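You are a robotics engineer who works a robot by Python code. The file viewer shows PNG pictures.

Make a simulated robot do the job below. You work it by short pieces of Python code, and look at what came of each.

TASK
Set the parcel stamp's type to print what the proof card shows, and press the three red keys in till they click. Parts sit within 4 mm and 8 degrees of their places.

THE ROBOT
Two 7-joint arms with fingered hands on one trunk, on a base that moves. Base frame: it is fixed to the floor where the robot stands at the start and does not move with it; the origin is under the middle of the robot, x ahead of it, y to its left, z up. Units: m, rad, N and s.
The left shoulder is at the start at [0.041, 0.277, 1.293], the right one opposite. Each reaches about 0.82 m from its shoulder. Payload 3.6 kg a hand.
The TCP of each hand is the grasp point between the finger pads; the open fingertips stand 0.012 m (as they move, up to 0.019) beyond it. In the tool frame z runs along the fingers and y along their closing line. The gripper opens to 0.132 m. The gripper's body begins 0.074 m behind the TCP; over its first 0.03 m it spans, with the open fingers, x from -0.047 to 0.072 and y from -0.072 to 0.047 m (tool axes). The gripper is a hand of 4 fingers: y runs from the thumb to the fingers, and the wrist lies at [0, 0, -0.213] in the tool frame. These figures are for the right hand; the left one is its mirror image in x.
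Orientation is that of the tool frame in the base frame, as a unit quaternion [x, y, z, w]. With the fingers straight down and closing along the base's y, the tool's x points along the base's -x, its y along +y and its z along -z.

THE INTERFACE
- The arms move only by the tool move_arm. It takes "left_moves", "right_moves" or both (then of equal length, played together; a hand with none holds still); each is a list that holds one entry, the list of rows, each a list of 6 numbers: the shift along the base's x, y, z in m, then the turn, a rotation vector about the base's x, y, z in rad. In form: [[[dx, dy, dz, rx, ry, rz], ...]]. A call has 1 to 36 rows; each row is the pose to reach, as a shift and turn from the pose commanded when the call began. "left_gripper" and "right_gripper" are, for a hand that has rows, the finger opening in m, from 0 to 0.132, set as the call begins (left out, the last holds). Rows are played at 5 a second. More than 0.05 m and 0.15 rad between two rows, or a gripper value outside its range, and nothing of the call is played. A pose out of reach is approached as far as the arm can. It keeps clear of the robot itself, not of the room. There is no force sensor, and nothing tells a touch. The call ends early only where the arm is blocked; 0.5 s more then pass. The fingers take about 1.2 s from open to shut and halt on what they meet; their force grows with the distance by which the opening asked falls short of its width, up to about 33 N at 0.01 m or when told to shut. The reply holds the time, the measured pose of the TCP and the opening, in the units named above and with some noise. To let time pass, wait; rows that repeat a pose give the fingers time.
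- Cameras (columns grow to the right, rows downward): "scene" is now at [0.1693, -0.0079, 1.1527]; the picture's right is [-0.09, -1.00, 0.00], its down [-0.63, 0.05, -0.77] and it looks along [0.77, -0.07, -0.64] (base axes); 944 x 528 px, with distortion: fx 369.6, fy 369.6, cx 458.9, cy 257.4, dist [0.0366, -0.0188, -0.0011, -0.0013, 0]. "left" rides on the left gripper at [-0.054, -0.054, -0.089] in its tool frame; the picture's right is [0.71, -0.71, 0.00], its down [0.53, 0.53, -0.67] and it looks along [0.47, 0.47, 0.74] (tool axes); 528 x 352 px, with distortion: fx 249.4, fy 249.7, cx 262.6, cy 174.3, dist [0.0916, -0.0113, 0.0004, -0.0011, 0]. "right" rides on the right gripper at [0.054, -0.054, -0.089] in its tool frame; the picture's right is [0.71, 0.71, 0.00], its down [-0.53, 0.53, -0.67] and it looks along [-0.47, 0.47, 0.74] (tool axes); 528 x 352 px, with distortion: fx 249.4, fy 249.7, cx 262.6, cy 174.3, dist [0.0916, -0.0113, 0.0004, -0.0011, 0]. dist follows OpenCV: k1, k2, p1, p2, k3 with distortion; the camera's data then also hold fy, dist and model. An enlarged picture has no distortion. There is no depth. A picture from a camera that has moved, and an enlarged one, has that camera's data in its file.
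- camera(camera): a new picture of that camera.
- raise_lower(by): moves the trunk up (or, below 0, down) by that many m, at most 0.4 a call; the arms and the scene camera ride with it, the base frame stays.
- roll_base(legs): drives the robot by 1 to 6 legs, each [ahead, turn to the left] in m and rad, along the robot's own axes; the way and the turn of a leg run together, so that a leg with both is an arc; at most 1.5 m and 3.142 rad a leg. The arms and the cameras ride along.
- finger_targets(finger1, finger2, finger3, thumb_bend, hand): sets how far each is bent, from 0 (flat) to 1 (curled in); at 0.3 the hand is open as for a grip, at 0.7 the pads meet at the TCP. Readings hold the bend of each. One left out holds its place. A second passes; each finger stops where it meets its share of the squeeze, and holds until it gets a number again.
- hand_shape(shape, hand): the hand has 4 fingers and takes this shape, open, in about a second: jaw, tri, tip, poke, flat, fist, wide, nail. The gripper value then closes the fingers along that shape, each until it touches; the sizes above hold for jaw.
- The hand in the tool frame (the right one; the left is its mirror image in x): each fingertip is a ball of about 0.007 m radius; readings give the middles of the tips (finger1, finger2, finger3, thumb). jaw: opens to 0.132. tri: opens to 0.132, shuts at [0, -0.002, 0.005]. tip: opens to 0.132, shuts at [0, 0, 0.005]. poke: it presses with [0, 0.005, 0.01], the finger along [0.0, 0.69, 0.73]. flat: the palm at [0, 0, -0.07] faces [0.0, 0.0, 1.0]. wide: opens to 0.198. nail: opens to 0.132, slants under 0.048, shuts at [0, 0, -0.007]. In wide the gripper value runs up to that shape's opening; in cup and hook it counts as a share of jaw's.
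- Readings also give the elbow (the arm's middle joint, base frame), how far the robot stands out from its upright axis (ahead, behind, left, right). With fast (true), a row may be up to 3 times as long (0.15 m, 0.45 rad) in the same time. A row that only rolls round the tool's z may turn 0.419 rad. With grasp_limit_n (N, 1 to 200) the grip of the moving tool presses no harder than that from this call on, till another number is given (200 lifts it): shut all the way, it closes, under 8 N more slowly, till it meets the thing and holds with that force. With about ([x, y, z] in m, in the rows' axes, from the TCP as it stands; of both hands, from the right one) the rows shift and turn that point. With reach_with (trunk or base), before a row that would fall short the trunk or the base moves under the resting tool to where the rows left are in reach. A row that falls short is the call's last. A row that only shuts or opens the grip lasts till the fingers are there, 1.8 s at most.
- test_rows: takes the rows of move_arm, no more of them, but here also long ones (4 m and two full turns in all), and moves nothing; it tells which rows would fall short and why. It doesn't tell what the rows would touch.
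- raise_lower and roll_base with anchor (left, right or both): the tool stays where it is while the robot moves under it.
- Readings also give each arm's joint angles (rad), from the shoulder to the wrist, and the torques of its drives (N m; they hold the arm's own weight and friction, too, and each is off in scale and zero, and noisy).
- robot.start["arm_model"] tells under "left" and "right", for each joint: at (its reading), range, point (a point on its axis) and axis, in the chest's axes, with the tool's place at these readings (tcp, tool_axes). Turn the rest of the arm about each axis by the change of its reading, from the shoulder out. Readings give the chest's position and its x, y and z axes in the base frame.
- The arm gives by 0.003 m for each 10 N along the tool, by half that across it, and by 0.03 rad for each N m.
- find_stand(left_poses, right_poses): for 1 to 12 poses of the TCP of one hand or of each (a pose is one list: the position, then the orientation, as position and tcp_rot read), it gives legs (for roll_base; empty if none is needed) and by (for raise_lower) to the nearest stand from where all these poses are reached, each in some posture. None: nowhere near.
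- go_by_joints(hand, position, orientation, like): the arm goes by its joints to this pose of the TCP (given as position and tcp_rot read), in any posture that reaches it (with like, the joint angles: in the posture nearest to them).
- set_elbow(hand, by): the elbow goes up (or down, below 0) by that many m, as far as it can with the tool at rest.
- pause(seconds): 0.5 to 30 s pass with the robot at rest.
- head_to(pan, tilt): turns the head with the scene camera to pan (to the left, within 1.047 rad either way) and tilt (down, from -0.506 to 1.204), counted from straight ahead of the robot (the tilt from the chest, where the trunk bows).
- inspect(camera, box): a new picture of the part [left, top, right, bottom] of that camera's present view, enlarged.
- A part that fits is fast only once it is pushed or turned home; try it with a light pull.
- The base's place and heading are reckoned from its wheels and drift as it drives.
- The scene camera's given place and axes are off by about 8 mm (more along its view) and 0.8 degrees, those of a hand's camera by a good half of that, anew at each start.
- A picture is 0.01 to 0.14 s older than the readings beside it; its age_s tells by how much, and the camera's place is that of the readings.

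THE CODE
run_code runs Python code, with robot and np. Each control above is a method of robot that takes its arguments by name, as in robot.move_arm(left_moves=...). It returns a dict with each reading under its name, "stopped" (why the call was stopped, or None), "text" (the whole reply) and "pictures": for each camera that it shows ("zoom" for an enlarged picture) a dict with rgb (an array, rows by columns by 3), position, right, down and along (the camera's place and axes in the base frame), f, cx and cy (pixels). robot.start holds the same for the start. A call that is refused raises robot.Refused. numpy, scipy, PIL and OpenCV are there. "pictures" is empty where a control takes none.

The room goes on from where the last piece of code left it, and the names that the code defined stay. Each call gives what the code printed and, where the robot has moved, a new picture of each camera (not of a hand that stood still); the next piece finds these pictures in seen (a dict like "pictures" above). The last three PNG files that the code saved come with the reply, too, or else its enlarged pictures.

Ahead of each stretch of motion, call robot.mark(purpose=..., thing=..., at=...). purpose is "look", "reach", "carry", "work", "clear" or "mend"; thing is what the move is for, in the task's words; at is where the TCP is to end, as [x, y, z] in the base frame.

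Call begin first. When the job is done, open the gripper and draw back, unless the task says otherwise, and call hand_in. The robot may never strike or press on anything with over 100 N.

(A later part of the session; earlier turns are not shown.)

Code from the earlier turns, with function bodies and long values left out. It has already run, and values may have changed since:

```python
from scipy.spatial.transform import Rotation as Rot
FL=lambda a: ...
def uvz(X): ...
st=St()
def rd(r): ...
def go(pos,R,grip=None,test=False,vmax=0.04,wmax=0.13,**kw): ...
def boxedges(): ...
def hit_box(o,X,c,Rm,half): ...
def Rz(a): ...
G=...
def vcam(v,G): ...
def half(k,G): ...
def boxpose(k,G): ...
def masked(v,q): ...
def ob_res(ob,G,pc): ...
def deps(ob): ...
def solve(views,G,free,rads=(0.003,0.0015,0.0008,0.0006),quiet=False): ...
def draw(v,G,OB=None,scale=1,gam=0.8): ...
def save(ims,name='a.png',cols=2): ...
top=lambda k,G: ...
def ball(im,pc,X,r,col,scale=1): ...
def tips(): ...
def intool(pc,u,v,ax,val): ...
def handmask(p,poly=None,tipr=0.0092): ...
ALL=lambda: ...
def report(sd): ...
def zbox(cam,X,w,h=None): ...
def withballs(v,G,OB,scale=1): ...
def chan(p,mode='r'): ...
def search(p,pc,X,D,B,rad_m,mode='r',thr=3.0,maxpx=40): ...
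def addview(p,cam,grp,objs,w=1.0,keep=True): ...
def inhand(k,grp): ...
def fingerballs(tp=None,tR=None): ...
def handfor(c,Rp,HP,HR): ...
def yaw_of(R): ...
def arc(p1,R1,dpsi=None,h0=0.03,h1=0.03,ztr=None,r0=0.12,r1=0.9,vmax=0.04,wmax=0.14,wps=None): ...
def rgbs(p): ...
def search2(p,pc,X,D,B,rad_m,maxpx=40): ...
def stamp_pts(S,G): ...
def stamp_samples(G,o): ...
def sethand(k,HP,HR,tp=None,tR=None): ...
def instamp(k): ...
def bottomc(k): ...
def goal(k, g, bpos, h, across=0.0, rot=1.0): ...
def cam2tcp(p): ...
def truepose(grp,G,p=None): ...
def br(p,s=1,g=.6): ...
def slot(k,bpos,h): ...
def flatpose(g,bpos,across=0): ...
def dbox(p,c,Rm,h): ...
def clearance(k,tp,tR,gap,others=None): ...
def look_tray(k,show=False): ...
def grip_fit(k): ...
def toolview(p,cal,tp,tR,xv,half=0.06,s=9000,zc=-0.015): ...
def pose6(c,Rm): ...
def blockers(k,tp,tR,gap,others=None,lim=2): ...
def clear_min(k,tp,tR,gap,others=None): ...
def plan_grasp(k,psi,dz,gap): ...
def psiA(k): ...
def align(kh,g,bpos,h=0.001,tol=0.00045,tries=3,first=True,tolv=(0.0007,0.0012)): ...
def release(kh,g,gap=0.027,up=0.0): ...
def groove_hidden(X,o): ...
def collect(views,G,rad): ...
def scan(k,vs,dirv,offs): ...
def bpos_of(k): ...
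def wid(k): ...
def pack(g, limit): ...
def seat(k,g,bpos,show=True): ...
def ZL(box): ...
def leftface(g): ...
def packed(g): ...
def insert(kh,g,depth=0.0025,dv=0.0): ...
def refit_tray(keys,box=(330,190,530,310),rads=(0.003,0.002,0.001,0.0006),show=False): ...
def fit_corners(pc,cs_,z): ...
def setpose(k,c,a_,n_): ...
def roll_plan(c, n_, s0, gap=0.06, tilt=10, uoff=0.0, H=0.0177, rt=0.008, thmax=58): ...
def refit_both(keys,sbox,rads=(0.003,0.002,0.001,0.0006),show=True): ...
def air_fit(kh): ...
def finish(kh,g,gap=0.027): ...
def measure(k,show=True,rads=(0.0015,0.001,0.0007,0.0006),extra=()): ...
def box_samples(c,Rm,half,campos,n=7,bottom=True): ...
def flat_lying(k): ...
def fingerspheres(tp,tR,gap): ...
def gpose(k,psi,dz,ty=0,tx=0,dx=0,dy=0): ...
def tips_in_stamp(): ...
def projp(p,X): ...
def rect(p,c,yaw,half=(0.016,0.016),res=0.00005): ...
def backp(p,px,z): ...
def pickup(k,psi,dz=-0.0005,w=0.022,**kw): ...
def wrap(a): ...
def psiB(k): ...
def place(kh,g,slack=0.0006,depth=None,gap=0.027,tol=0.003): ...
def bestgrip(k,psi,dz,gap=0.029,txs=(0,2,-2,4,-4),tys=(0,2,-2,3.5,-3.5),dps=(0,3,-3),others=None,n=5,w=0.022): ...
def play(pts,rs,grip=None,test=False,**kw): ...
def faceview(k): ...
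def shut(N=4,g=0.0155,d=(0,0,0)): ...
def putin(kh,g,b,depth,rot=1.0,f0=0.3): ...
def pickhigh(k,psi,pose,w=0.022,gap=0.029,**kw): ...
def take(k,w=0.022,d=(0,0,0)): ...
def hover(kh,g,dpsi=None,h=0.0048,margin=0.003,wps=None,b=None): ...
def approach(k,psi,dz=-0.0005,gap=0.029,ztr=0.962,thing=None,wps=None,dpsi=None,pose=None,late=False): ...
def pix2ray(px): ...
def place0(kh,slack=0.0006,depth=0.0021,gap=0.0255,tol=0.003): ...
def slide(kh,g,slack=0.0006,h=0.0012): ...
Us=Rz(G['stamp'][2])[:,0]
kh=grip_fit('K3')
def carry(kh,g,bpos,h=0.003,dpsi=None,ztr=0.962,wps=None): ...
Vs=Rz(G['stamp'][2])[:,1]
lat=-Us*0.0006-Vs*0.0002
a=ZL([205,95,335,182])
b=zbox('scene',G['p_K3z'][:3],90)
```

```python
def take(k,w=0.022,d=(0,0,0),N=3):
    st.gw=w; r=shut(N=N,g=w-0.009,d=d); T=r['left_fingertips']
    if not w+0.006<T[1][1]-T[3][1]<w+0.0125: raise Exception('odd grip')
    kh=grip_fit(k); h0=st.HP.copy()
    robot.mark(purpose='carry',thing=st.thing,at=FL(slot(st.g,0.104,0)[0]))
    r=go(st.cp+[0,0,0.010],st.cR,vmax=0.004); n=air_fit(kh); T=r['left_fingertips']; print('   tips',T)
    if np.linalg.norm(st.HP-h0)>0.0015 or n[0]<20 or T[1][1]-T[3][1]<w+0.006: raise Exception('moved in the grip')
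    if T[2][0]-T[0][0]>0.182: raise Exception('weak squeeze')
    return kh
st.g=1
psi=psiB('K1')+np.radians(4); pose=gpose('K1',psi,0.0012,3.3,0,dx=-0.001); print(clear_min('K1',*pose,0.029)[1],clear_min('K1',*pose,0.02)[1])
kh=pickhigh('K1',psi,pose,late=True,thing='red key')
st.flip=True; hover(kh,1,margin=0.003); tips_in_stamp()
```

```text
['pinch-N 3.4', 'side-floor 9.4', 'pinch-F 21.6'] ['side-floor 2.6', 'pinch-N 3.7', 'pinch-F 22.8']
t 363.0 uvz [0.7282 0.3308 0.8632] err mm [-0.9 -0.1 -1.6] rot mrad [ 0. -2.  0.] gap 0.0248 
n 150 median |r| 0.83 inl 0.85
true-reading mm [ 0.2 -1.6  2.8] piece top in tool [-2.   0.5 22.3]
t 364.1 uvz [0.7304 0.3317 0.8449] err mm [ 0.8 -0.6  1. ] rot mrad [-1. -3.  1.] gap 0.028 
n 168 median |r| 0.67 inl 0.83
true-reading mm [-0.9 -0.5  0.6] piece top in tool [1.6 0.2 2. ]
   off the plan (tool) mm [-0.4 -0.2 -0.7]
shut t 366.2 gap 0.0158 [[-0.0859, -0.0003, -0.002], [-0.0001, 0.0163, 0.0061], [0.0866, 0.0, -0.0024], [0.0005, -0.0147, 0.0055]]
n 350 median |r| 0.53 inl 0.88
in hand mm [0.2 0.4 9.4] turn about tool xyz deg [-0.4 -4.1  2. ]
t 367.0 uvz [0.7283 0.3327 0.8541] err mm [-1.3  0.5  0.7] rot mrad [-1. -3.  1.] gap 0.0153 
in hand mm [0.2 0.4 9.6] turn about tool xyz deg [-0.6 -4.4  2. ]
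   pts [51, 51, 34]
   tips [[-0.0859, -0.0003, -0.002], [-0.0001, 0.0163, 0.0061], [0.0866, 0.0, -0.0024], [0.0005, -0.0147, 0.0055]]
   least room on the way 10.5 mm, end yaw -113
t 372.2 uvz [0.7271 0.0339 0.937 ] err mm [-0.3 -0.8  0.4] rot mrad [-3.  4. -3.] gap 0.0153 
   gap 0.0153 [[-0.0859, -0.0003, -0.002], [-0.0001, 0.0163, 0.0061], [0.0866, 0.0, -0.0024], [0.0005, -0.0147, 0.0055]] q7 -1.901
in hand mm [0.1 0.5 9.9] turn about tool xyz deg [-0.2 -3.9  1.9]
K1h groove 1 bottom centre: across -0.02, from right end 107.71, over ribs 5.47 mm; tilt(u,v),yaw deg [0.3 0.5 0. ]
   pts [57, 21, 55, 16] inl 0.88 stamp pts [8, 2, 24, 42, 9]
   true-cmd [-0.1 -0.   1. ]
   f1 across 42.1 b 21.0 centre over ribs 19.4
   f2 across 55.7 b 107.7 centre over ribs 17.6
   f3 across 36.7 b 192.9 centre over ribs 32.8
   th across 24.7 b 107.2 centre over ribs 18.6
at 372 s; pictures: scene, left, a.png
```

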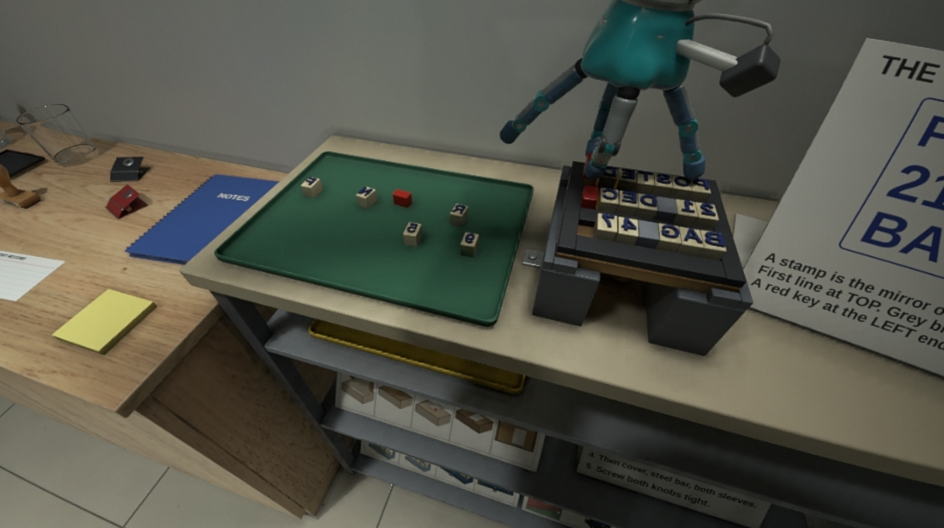

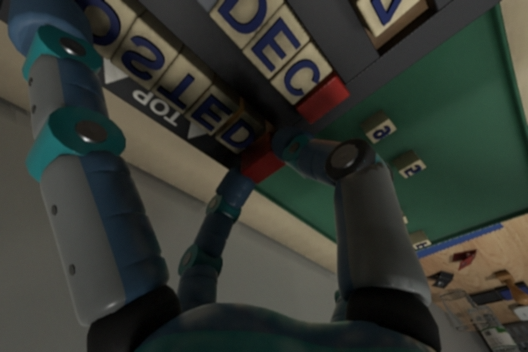

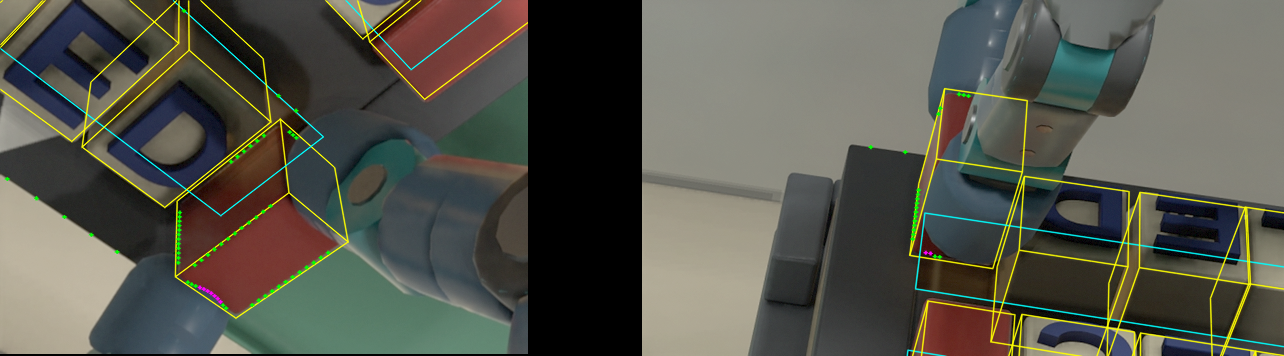

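```python
def goal2(k,g,bpos,h,across=0.0,tilt=0.0,rot=1.0):
    x=G['stamp']; Rs=Rz(x[2]); c,Rm,hf=boxpose(k,G); cb=bottomc(k)
    tgt=np.array([x[0],x[1],x[3]])+Rs@np.array([g*G['sdim'][2]+across,-G['sdim'][0]/2+bpos,h])
    if (Rs.T@Rm)[0,0]<0: Rm=Rm@Rz(np.pi)
    dR=Rot.from_rotvec(Rs[:,0]*np.radians(tilt))*Rot.from_rotvec(Rot.from_matrix(Rs@Rm.T).as_rotvec()*rot); tp,_=truepose(st.gl,G)
    return st.cp+(tgt-dR.apply(cb-tp))-tp, dR*st.cR
pa,R=goal2(kh,1,0.1068,0.0042,tilt=-3.2); pb,_=goal2(kh,1,0.1055,0.0025,tilt=-3.2); pc,_=goal2(kh,1,0.1031,0.0022,tilt=-3.2)
play([pa,pa,pb,pc],[R]*4,grasp_limit_n=1.3); pack(1,0.0975); st.last=measure(kh); tips_in_stamp(); print(st.r['left_fingertips'])
```

```text
t 373.4 uvz [0.7262 0.0296 0.9326] err mm [-0.9 -1.5 -0.7] rot mrad [-1.  2. -4.] gap 0.0165 
in hand mm [0.2 0.6 9.5] turn about tool xyz deg [ 0.3 -2.4  1.5]
K1h groove 1 bottom centre: across -1.04, from right end 102.84, over ribs 1.14 mm; tilt(u,v),yaw deg [-1.7  0.6  0.4]
   pts [41, 26, 42, 21] inl 0.96 stamp pts [9, 4, 25, 44, 14]
   f1 across 41.6 b 11.6 centre over ribs 24.2
   f2 across 55.0 b 104.1 centre over ribs 13.0
   f3 across 35.5 b 193.8 centre over ribs 24.7
   th across 23.6 b 102.9 centre over ribs 13.8
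[[-0.0912, 0.0002, -0.0061], [0.0007, 0.0167, 0.0061], [0.0911, 0.0002, -0.0044], [0.0005, -0.0147, 0.0055]]
at 373 s; pictures: scene, left, a.png
```

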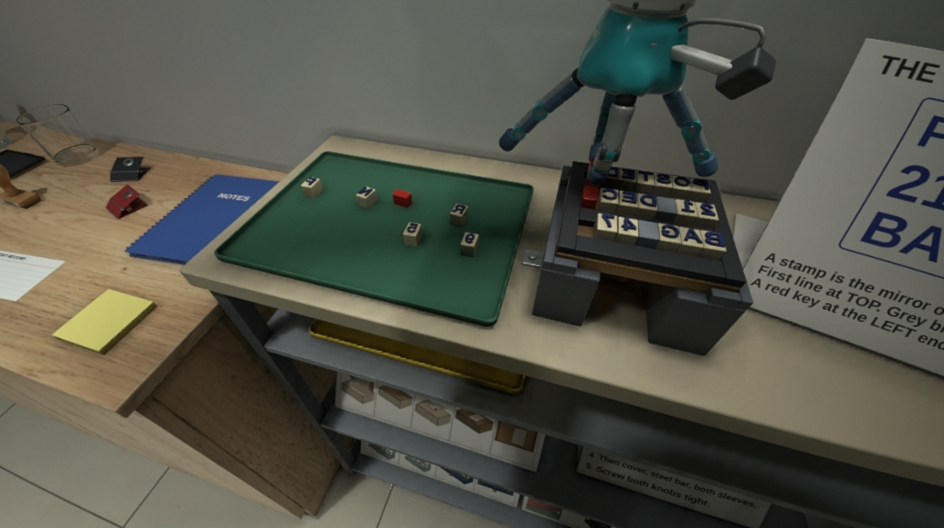

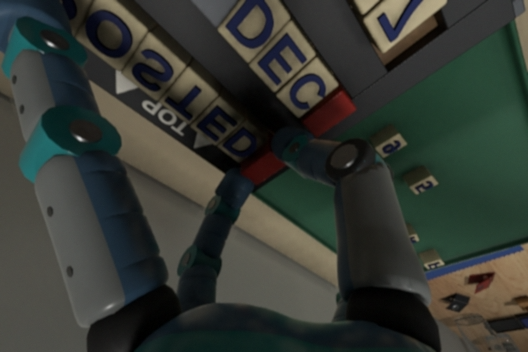

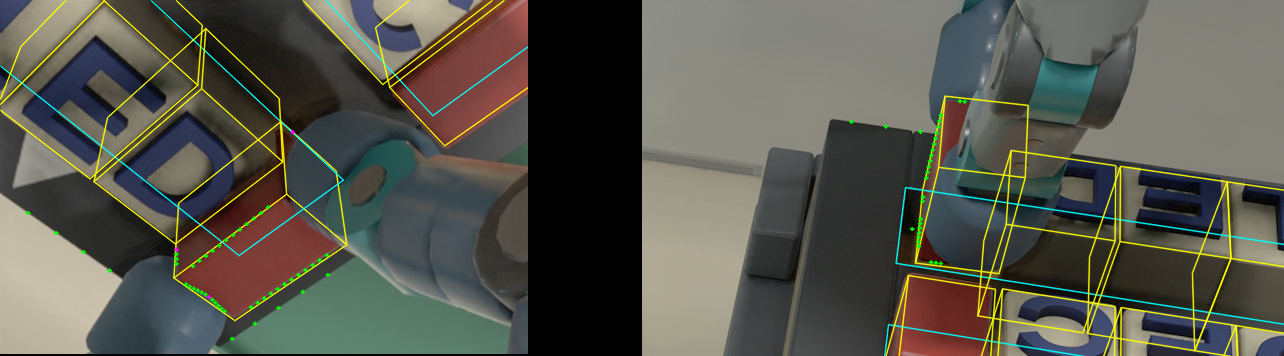

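```python
pack(1,0.0966); insert(kh,1,depth=0.0026,dv=0.001); tips_in_stamp()
```

```text
t 374.3 uvz [0.7265 0.032  0.9307] err mm [-1.5 -0.2  1.1] rot mrad [-1.  2. -4.] gap 0.0165 
in hand mm [0.3 0.7 9.3] turn about tool xyz deg [ 0.  -1.4  1.6]
K1h groove 1 bottom centre: across 0.62, from right end 104.13, over ribs -1.15 mm; tilt(u,v),yaw deg [-0.7  0.3  0.3]
   pts [42, 24, 41, 19] inl 0.97 stamp pts [10, 3, 26, 43, 14]
   f1 across 42.9 b 12.0 centre over ribs 21.6
   f2 across 56.5 b 105.2 centre over ribs 10.6
   f3 across 37.1 b 194.7 centre over ribs 23.0
   th across 25.2 b 103.9 centre over ribs 11.3
at 374 s; pictures: scene, a.png
```

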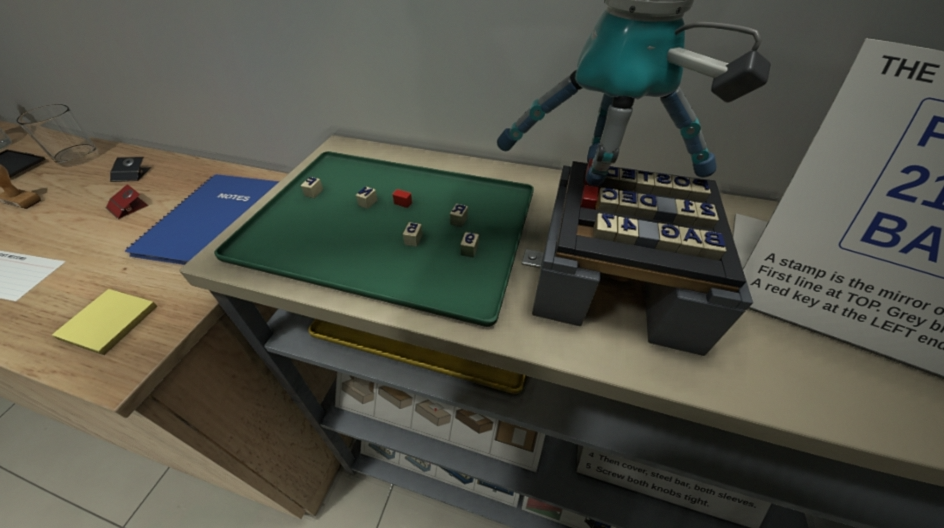

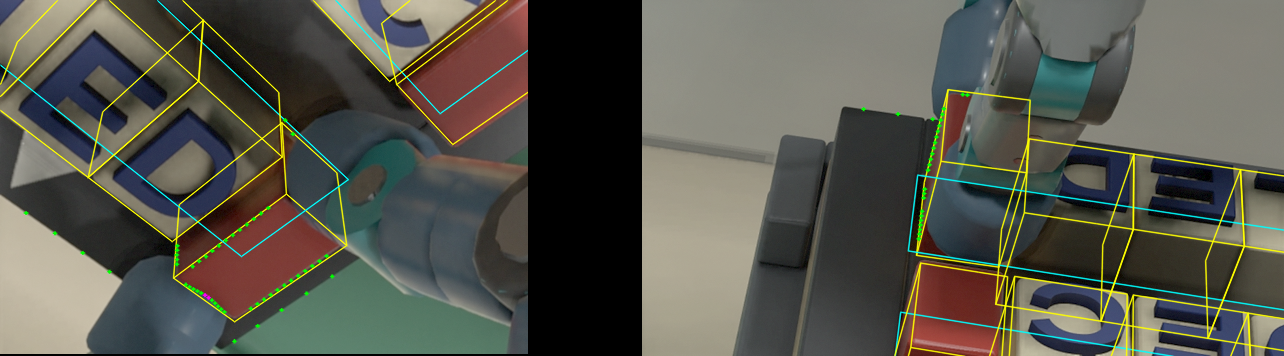

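```python
lat=-Us*0.0005
play([st.cp+lat,st.cp+lat+[0,0,-0.0015]],[st.cR]*2); st.last=measure(kh); tips_in_stamp()
o,rv=st.last
if o[2]<-0.0019 and abs(o[0])<0.0007 and np.abs(rv).max()<0.06: res=release(kh,1,gap=0.0255)
```

```text
t 375.0 uvz [0.7263 0.0315 0.9305] err mm [-1.2 -0.6  2.4] rot mrad [-1.  2. -4.] gap 0.0167 
in hand mm [0.4 0.6 9. ] turn about tool xyz deg [-0.7 -1.1  1.3]
K1h groove 1 bottom centre: across 0.39, from right end 104.44, over ribs -1.81 mm; tilt(u,v),yaw deg [-0.4 -0.5  0.6]
   pts [41, 25, 41, 19] inl 0.99 stamp pts [11, 3, 27, 45, 16]
   f1 across 42.6 b 12.1 centre over ribs 20.6
   f2 across 55.9 b 104.2 centre over ribs 10.8
   f3 across 36.8 b 194.9 centre over ribs 21.9
   th across 24.9 b 104.0 centre over ribs 10.3
at 375 s; pictures: scene, a.png
```

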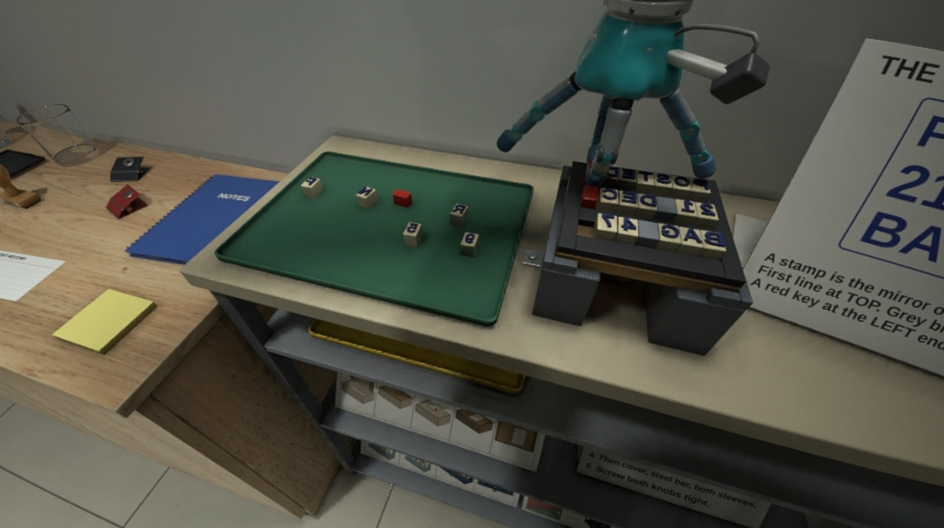

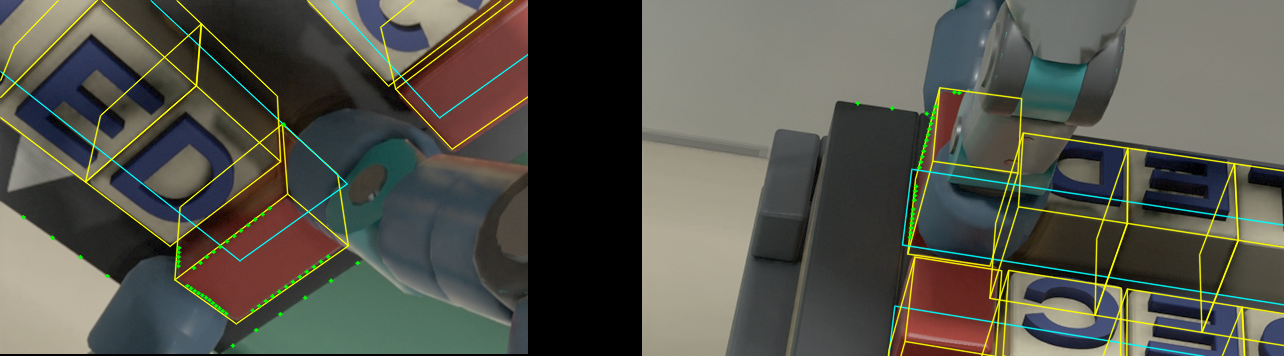

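```python
a=ZL([205,105,325,185]); b=zbox('scene',G['p_'+kh][:3]-[0,0,0.004],56); save([br(a,1.6,0.45),br(b,1,0.45)],'a.png'); print(st.r['left_fingertips'],st.r['left_joint torques'])
```

```text
[[-0.0918, -0.0001, -0.006], [-0.0004, 0.0163, 0.0049], [0.091, 0.0002, -0.0051], [0.0005, -0.0147, 0.0055]] [12.04, 3.9, 4.47, 0.25, -0.27, -0.18, 0.03]
at 375 s; pictures: a.png
```

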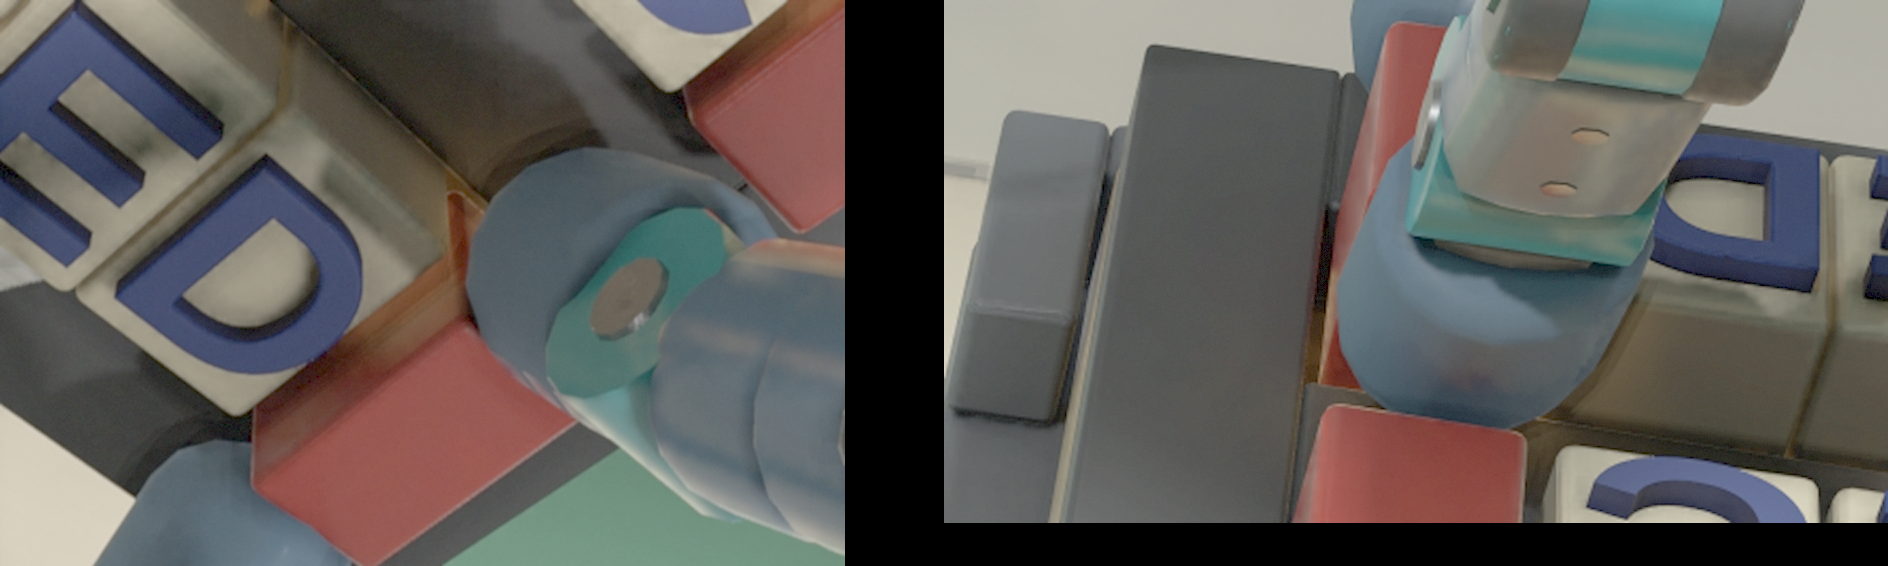

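```python
play([st.cp-Us*0.0009]*2,[st.cR]*2); st.last=measure(kh,show=False); tips_in_stamp()
a=ZL([205,105,325,185]); b=zbox('scene',G['p_'+kh][:3]-[0,0,0.004],56); save([br(a,1.6,0.45),br(b,1,0.45)],'a.png')
```

```text
t 375.5 uvz [0.7266 0.0319 0.9284] err mm [-0.1 -0.3  0.3] rot mrad [-1.  2. -4.] gap 0.0167 
in hand mm [0.3 0.5 9.4] turn about tool xyz deg [-0.3 -2.2  1. ]
K1h groove 1 bottom centre: across -0.59, from right end 104.94, over ribs -3.37 mm; tilt(u,v),yaw deg [-1.4 -0.1  0.9]
   pts [41, 13, 40, 13] inl 0.93 stamp pts [10, 4, 27, 43, 16]
   f1 across 41.7 b 12.9 centre over ribs 19.4
   f2 across 54.9 b 105.6 centre over ribs 8.3
   f3 across 36.0 b 195.6 centre over ribs 20.9
   th across 24.0 b 104.8 centre over ribs 9.2
at 376 s; pictures: scene, a.png
```

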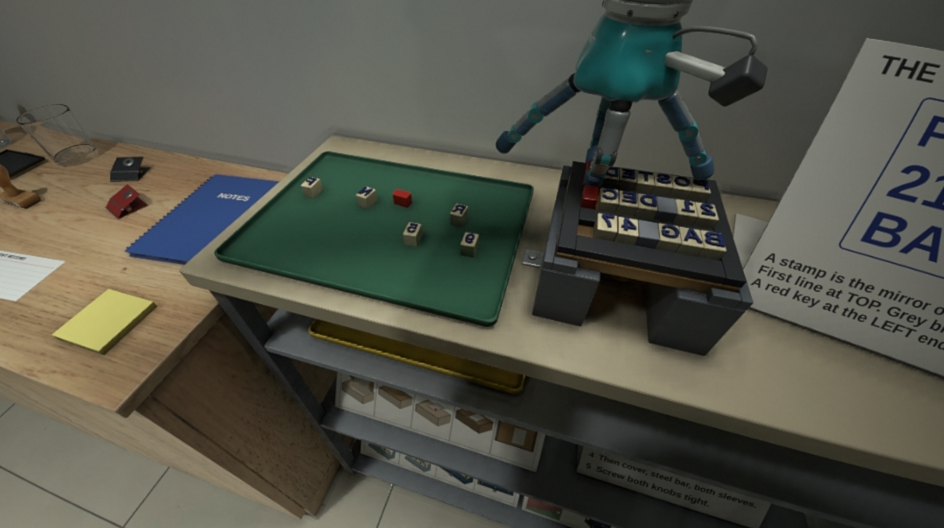

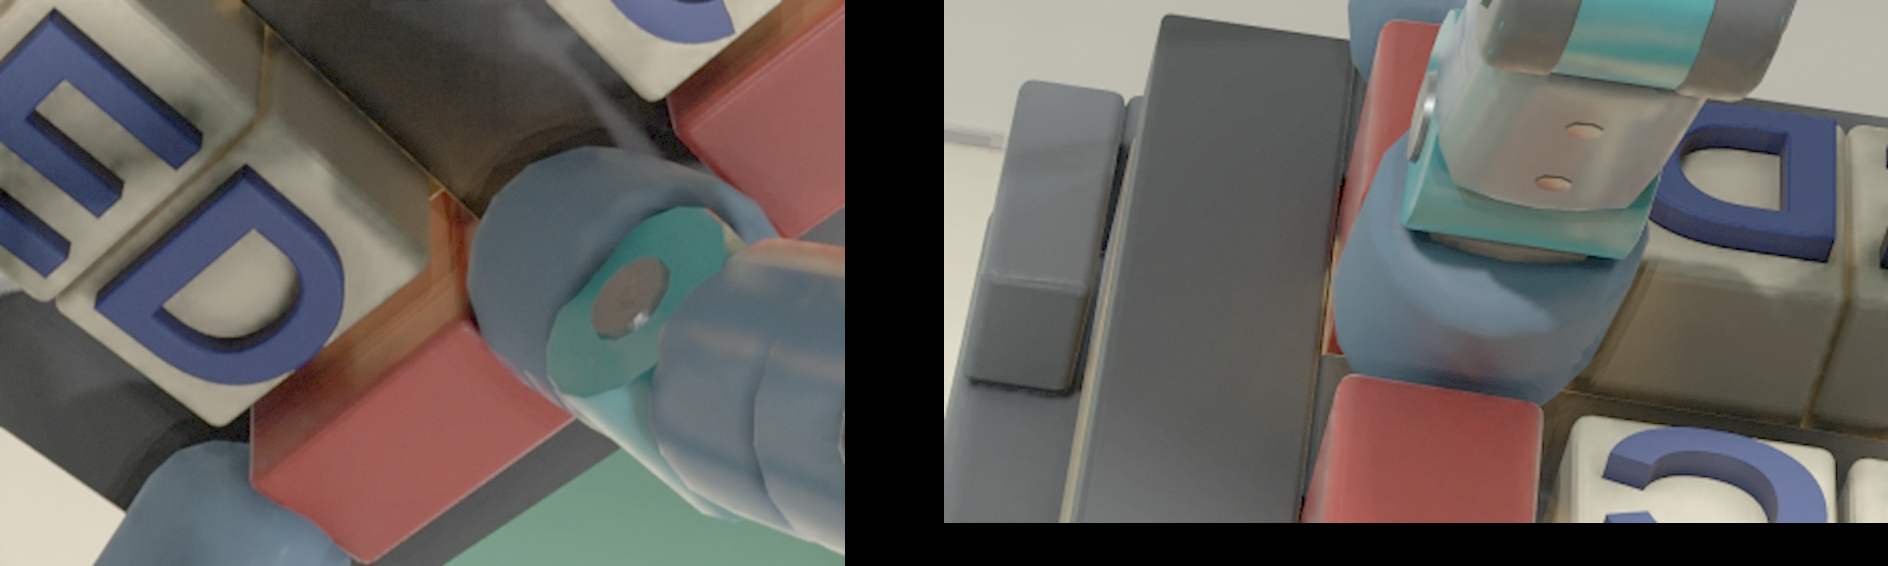

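```python
def release2(kh,g,gap=0.025,up=0.0015):
    robot.mark(purpose='clear',thing=st.thing,at=FL(st.p+[0,0,0.03]))
    r=robot.move_arm(left_moves=[[[0,0,up*f,0,0,0] for f in (0.3,0.7,1.0,1.0)]],left_gripper=gap); st.cp=st.cp+[0,0,up]; rd(r); print('open t',r['t'],r['left_finger_gap'],r['left_fingertips'])
    return seat(kh[:-1]+'z',g,st.last[0][1])
res=release2(kh,1)
a=ZL([205,95,335,182]); b=zbox('scene',G['p_K1z'][:3],90); save([br(a,1.5,0.5),br(b,0.9,0.5)],'b.png')
```

```text
open t 377.6 0.0244 [[-0.0935, 0.0, -0.0058], [0.0005, 0.0184, 0.0055], [0.0955, -0.0009, -0.0079], [0.0, -0.0191, 0.0046]]
K1z groove 1 bottom centre: across -0.01, from right end 105.07, over ribs -6.65 mm; tilt(u,v),yaw deg [0.  0.2 0.8]
   pts [43, 0, 9, 0]
at 378 s; pictures: scene, left, a.png, b.png
```

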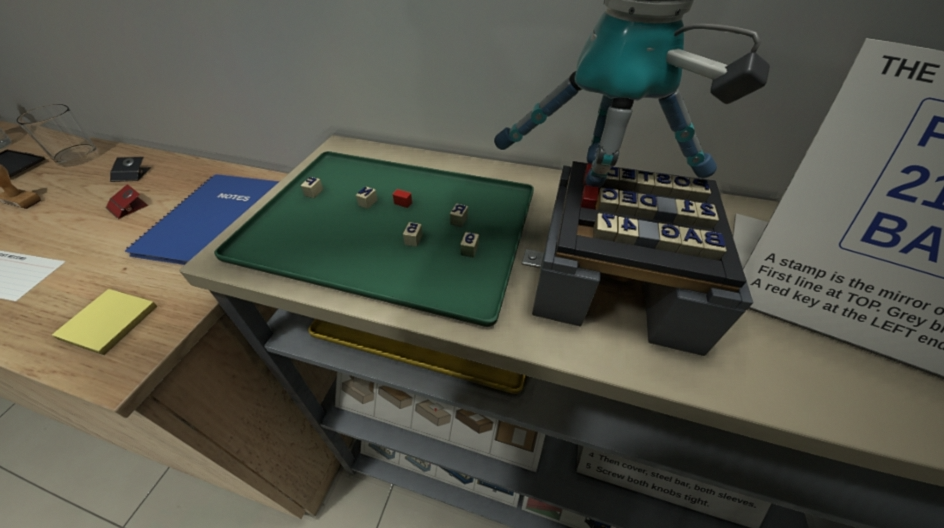

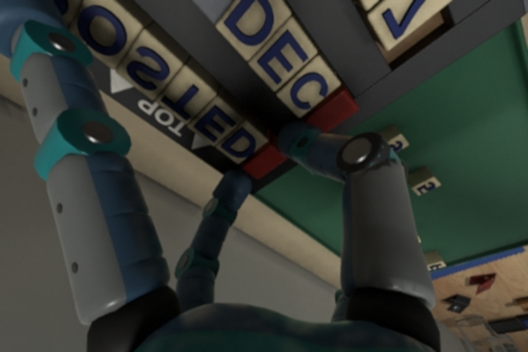

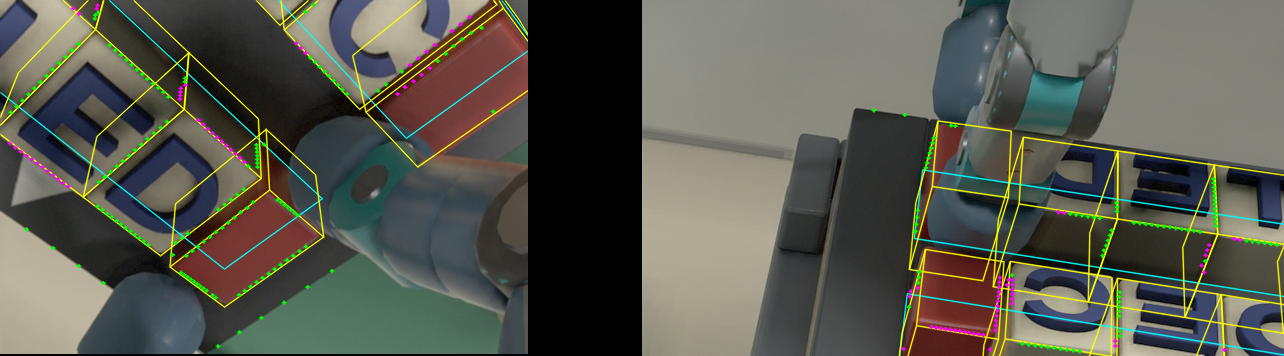

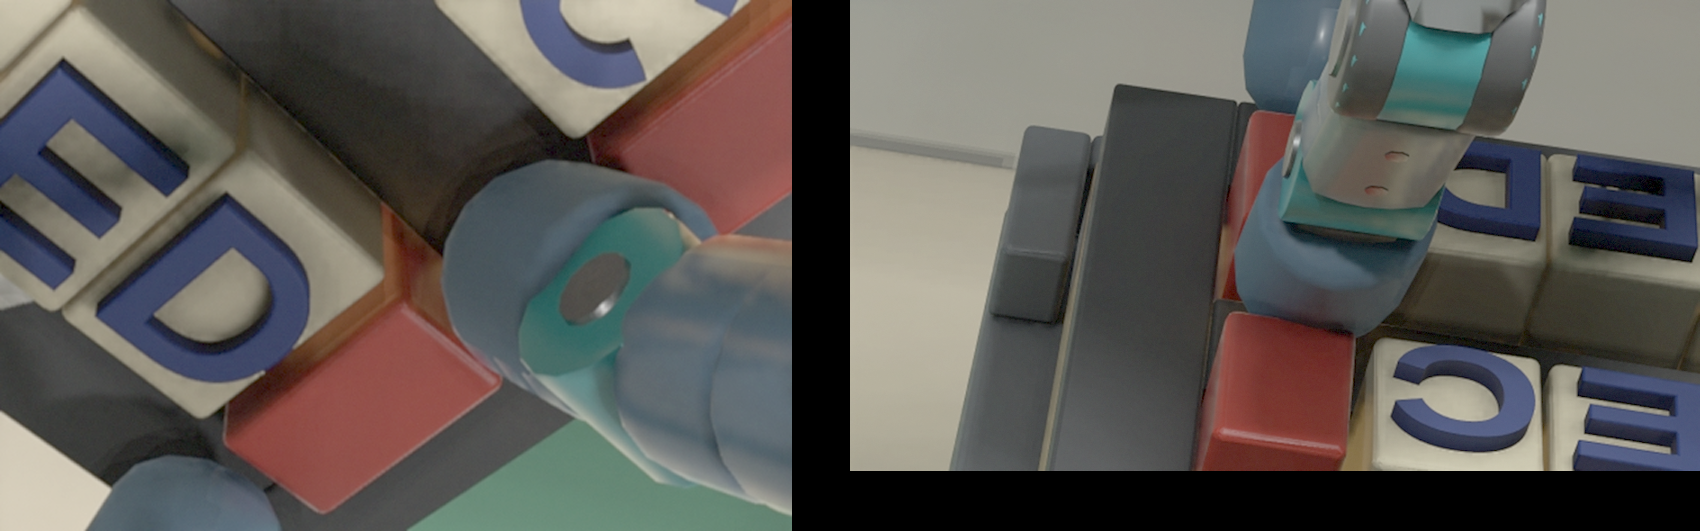

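```python
st.g=-1
for dp,dx,dy in ((0,0,0),(-3,0,0),(-3,-0.001,0),(-3,0,-0.0005),(3,0,0)):
    psi=psiA('K2')+np.radians(dp); pose=gpose('K2',psi,0.0015,-3.0,0,dx=dx,dy=dy); print(dp,dx,dy,clear_min('K2',*pose,0.0285)[1],clear_min('K2',*pose,0.02)[1])
```

```text
0 0 0 ['pinch-N 1.8', 'side-floor 10.2', 'side-wall 49.3'] ['side-floor 3.3', 'pinch-N 4.9', 'side-wall 59.7']
-3 0 0 ['pinch-N 2.9', 'side-floor 10.2', 'side-wall 50.3'] ['side-floor 3.3', 'pinch-N 5.6', 'side-wall 60.6']
-3 -0.001 0 ['pinch-N 3.8', 'side-floor 10.2', 'side-wall 49.3'] ['side-floor 3.3', 'pinch-N 6.3', 'side-wall 59.6']
-3 0 -0.0005 ['pinch-N 3.2', 'side-floor 10.2', 'side-wall 50.4'] ['side-floor 3.3', 'pinch-N 6.0', 'side-wall 60.7']
3 0 0 ['pinch-N 0.8', 'side-floor 10.2', 'side-wall 48.5'] ['side-floor 3.3', 'pinch-N 4.2', 'side-wall 59.0']
at 378 s; pictures: none, as the robot has not moved
```

```python
psi=psiA('K2')+np.radians(-3); pose=gpose('K2',psi,0.0015,-3.2,0,dx=-0.0004)
kh=pickhigh('K2',psi,pose,late=True,gap=0.0285,thing='red key')
st.flip=False; c,Rp=slot(-1,0.107,0.0048); p1,R1=handfor(c,Rp,st.HP,st.HR); print('end yaw',np.degrees(yaw_of(R1)),[uvz(p1+R1.apply(t)) for t in st.r['left_fingertips']])
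assert abs(np.degrees(yaw_of(R1))+114)<10
hover(kh,-1,margin=0.003); tips_in_stamp()
```

```text
t 380.6 uvz [0.7401 0.2559 0.8637] err mm [-0.2  0.5 -1.4] rot mrad [ 2.  3. -3.] gap 0.0244 
n 144 median |r| 0.89 inl 0.69
true-reading mm [-0.1 -1.1  0.5] piece top in tool [ 1.1  0.6 20.6]
t 381.6 uvz [0.7392 0.2576 0.8448] err mm [-1.3  1.8 -0.9] rot mrad [-0.  3. -5.] gap 0.028 
n 119 median |r| 0.59 inl 0.74
true-reading mm [-0.5 -2.   0.7] piece top in tool [-1.3  0.2  2. ]
   off the plan (tool) mm [ 1.6 -0.2 -0.5]
shut t 383.7 gap 0.0169 [[-0.0868, -0.0002, -0.0024], [0.0003, 0.0151, 0.0063], [0.0864, -0.0004, -0.0019], [0.0008, -0.0162, 0.0049]]
n 252 median |r| 0.7 inl 0.87
in hand mm [-1.1 -0.4 10.6] turn about tool xyz deg [-0.7  2.5 -3.5]
t 384.6 uvz [0.7401 0.2571 0.8561] err mm [-0.4  1.2  0.4] rot mrad [ 2.  1. -5.] gap 0.0169 
in hand mm [-1.1 -0.5 10.6] turn about tool xyz deg [-1.7  1.4 -3.4]
   pts [53, 53, 52]
   tips [[-0.0868, -0.0002, -0.0024], [0.0003, 0.0151, 0.0063], [0.0864, -0.0004, -0.0019], [0.0008, -0.0162, 0.0049]]
end yaw -118.03657532143546 [array([ 0.6426, -0.0495,  0.9422]), array([0.6637, 0.036 , 0.9308]), array([0.6545, 0.1232, 0.9372]), array([0.6326, 0.0388, 0.9331])]
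   least room on the way 11.2 mm, end yaw -118
t 388.2 uvz [0.6492 0.0377 0.9373] err mm [ 0.4  0.9 -0.3] rot mrad [-1. -1. -7.] gap 0.0169 
   gap 0.0169 [[-0.0868, -0.0002, -0.0024], [0.0003, 0.0151, 0.0063], [0.0864, -0.0004, -0.0019], [0.0008, -0.0162, 0.0049]] q7 -1.719
in hand mm [-1.3 -0.6 10.6] turn about tool xyz deg [-0.5  2.6 -0.1]
K2h groove -1 bottom centre: across 0.54, from right end 107.50, over ribs 4.49 mm; tilt(u,v),yaw deg [ 1.1  0.9 -3.5]
   pts [59, 0, 62, 0] inl 0.91 stamp pts [4, 5, 6, 31, 6]
   true-cmd [ 0.8  0.7 -0.3]
   f1 across -43.7 b 22.3 centre over ribs 28.3
   f2 across -23.3 b 108.1 centre over ribs 16.9
   f3 across -33.2 b 195.1 centre over ribs 23.3
   th across -54.5 b 110.6 centre over ribs 19.1
at 388 s; pictures: scene, left, a.png
```

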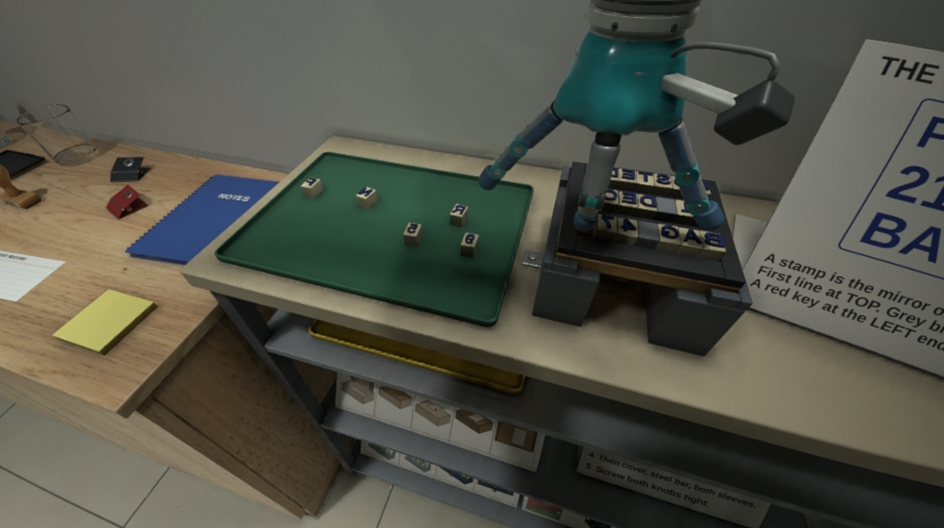

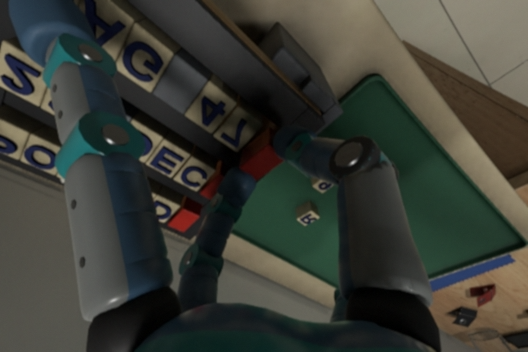

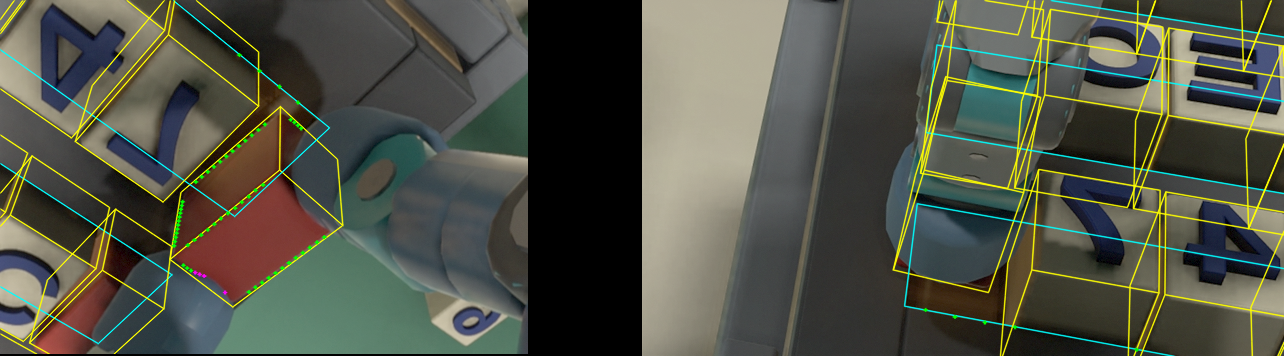

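```python
pa,R=goal2(kh,-1,0.106,0.0025,rot=0.95); pb,_=goal2(kh,-1,0.1048,0.0018,rot=0.95); pc,_=goal2(kh,-1,0.1036,0.0018,rot=0.95)
play([pa,pb,pc],[R]*3); pack(-1,0.0973); st.last=measure(kh); tips_in_stamp()
```

```text
t 389.3 uvz [0.6485 0.0336 0.9357] err mm [0.7 0.3 0.8] rot mrad [ 3.  0. -8.] gap 0.0169 
in hand mm [-1.2 -0.5 10.6] turn about tool xyz deg [-0.7  3.5  0.6]
K2h groove -1 bottom centre: across 0.54, from right end 103.54, over ribs 2.31 mm; tilt(u,v),yaw deg [ 1.3  0.1 -1.2]
   pts [38, 0, 41, 0] inl 0.91 stamp pts [6, 7, 7, 29, 11]
   f1 across -39.8 b 18.4 centre over ribs 27.3
   f2 across -23.7 b 104.9 centre over ribs 14.9
   f3 across -38.1 b 191.4 centre over ribs 19.9
   th across -54.9 b 105.8 centre over ribs 16.7
at 389 s; pictures: scene, left, a.png
```

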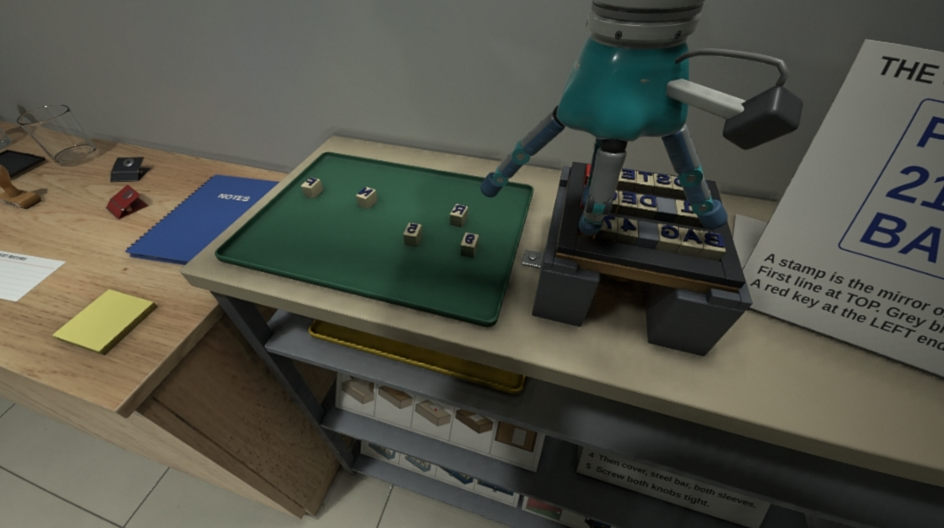

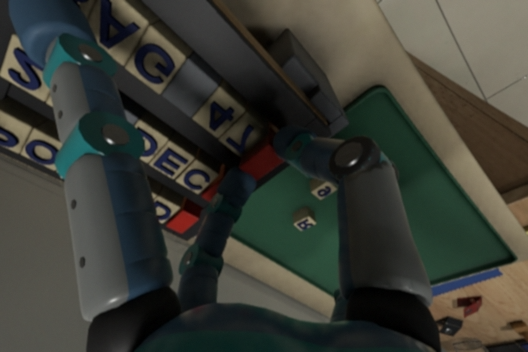

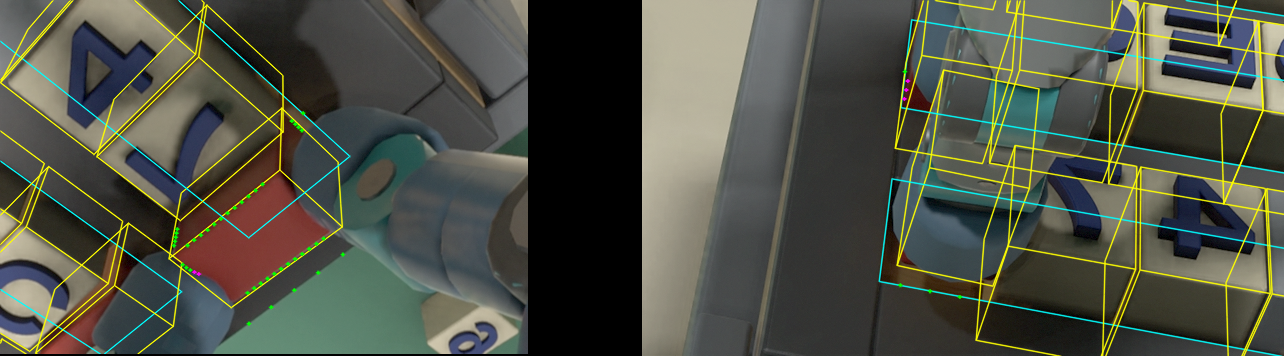

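```python
lat=-Us*0.0007+Vs*0.0006; dz=np.array([0,0,-0.0052])
play([st.cp+lat+dz*f for f in (0.1,0.55,1.0)],[st.cR]*3); st.last=measure(kh,show=False); tips_in_stamp()
a=ZL([205,105,325,185]); save([draw(st.vs[0],G,st.OB,1.5,0.5),br(a,1.5,0.45)],'a.png')
```

```text
t 390.2 uvz [0.6468 0.0345 0.9311] err mm [-0.4  0.6  1.4] rot mrad [ 3.  1. -1.] gap 0.0168 
in hand mm [-1.2 -0.5 10.5] turn about tool xyz deg [-0.5  3.4  0.9]
K2h groove -1 bottom centre: across -0.51, from right end 104.96, over ribs -2.37 mm; tilt(u,v),yaw deg [ 1.1  0.3 -1. ]
   pts [33, 0, 37, 0] inl 0.86 stamp pts [6, 0, 6, 27, 10]
   f1 across -39.9 b 19.8 centre over ribs 22.4
   f2 across -24.6 b 106.5 centre over ribs 10.1
   f3 across -39.9 b 192.9 centre over ribs 15.1
   th across -55.9 b 107.1 centre over ribs 11.9
at 390 s; pictures: scene, left, a.png
```

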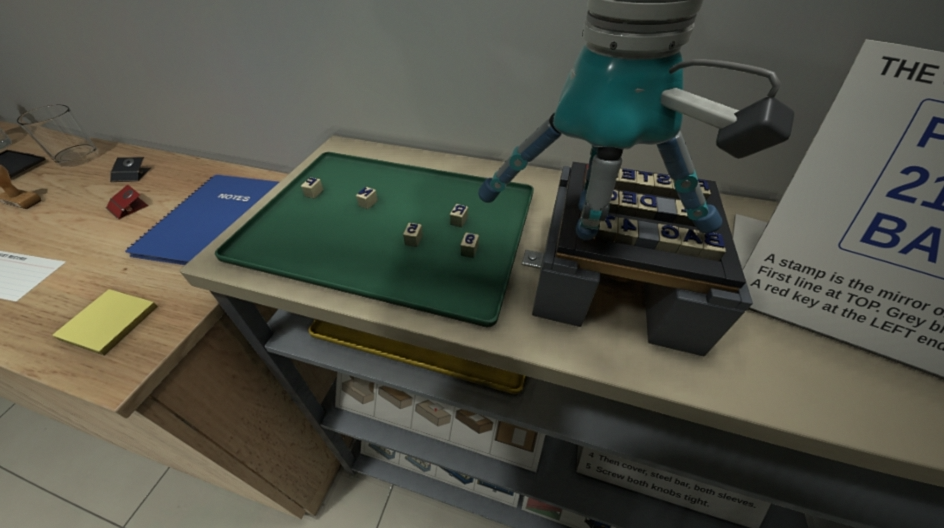

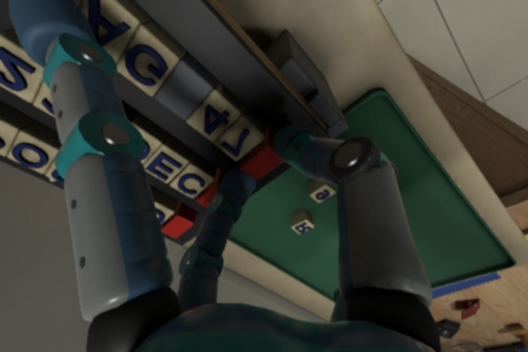

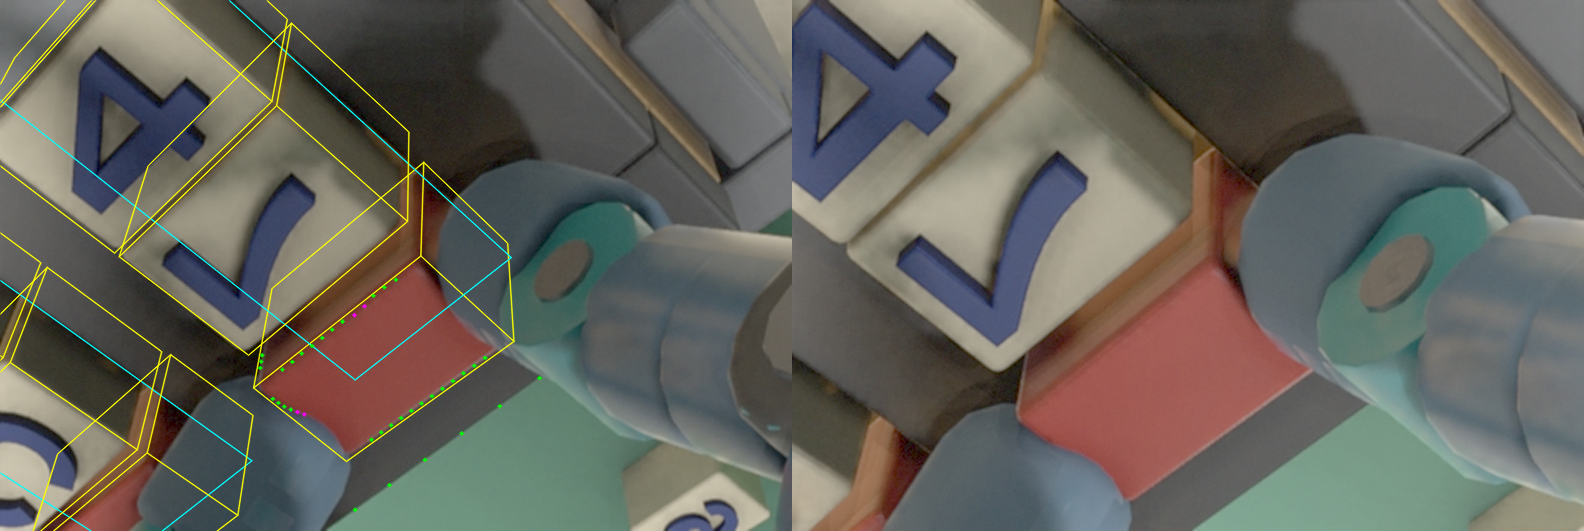

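```python
res=release(kh,-1,gap=0.025)
a=ZL([205,95,335,182]); b=zbox('scene',G['p_K2z'][:3],90); save([br(a,1.5,0.5),br(b,0.9,0.5)],'b.png')
```

```text
open t 391.5 0.0248 [[-0.0909, 0.0002, -0.0057], [0.0002, 0.0184, 0.0054], [0.095, -0.0001, -0.0078], [-0.0003, -0.0193, 0.0058]]
K2z groove -1 bottom centre: across -0.10, from right end 105.73, over ribs -6.67 mm; tilt(u,v),yaw deg [ 0.9 -0.   0.2]
   pts [49, 0, 0, 0]
at 391 s; pictures: scene, left, a.png, b.png
```

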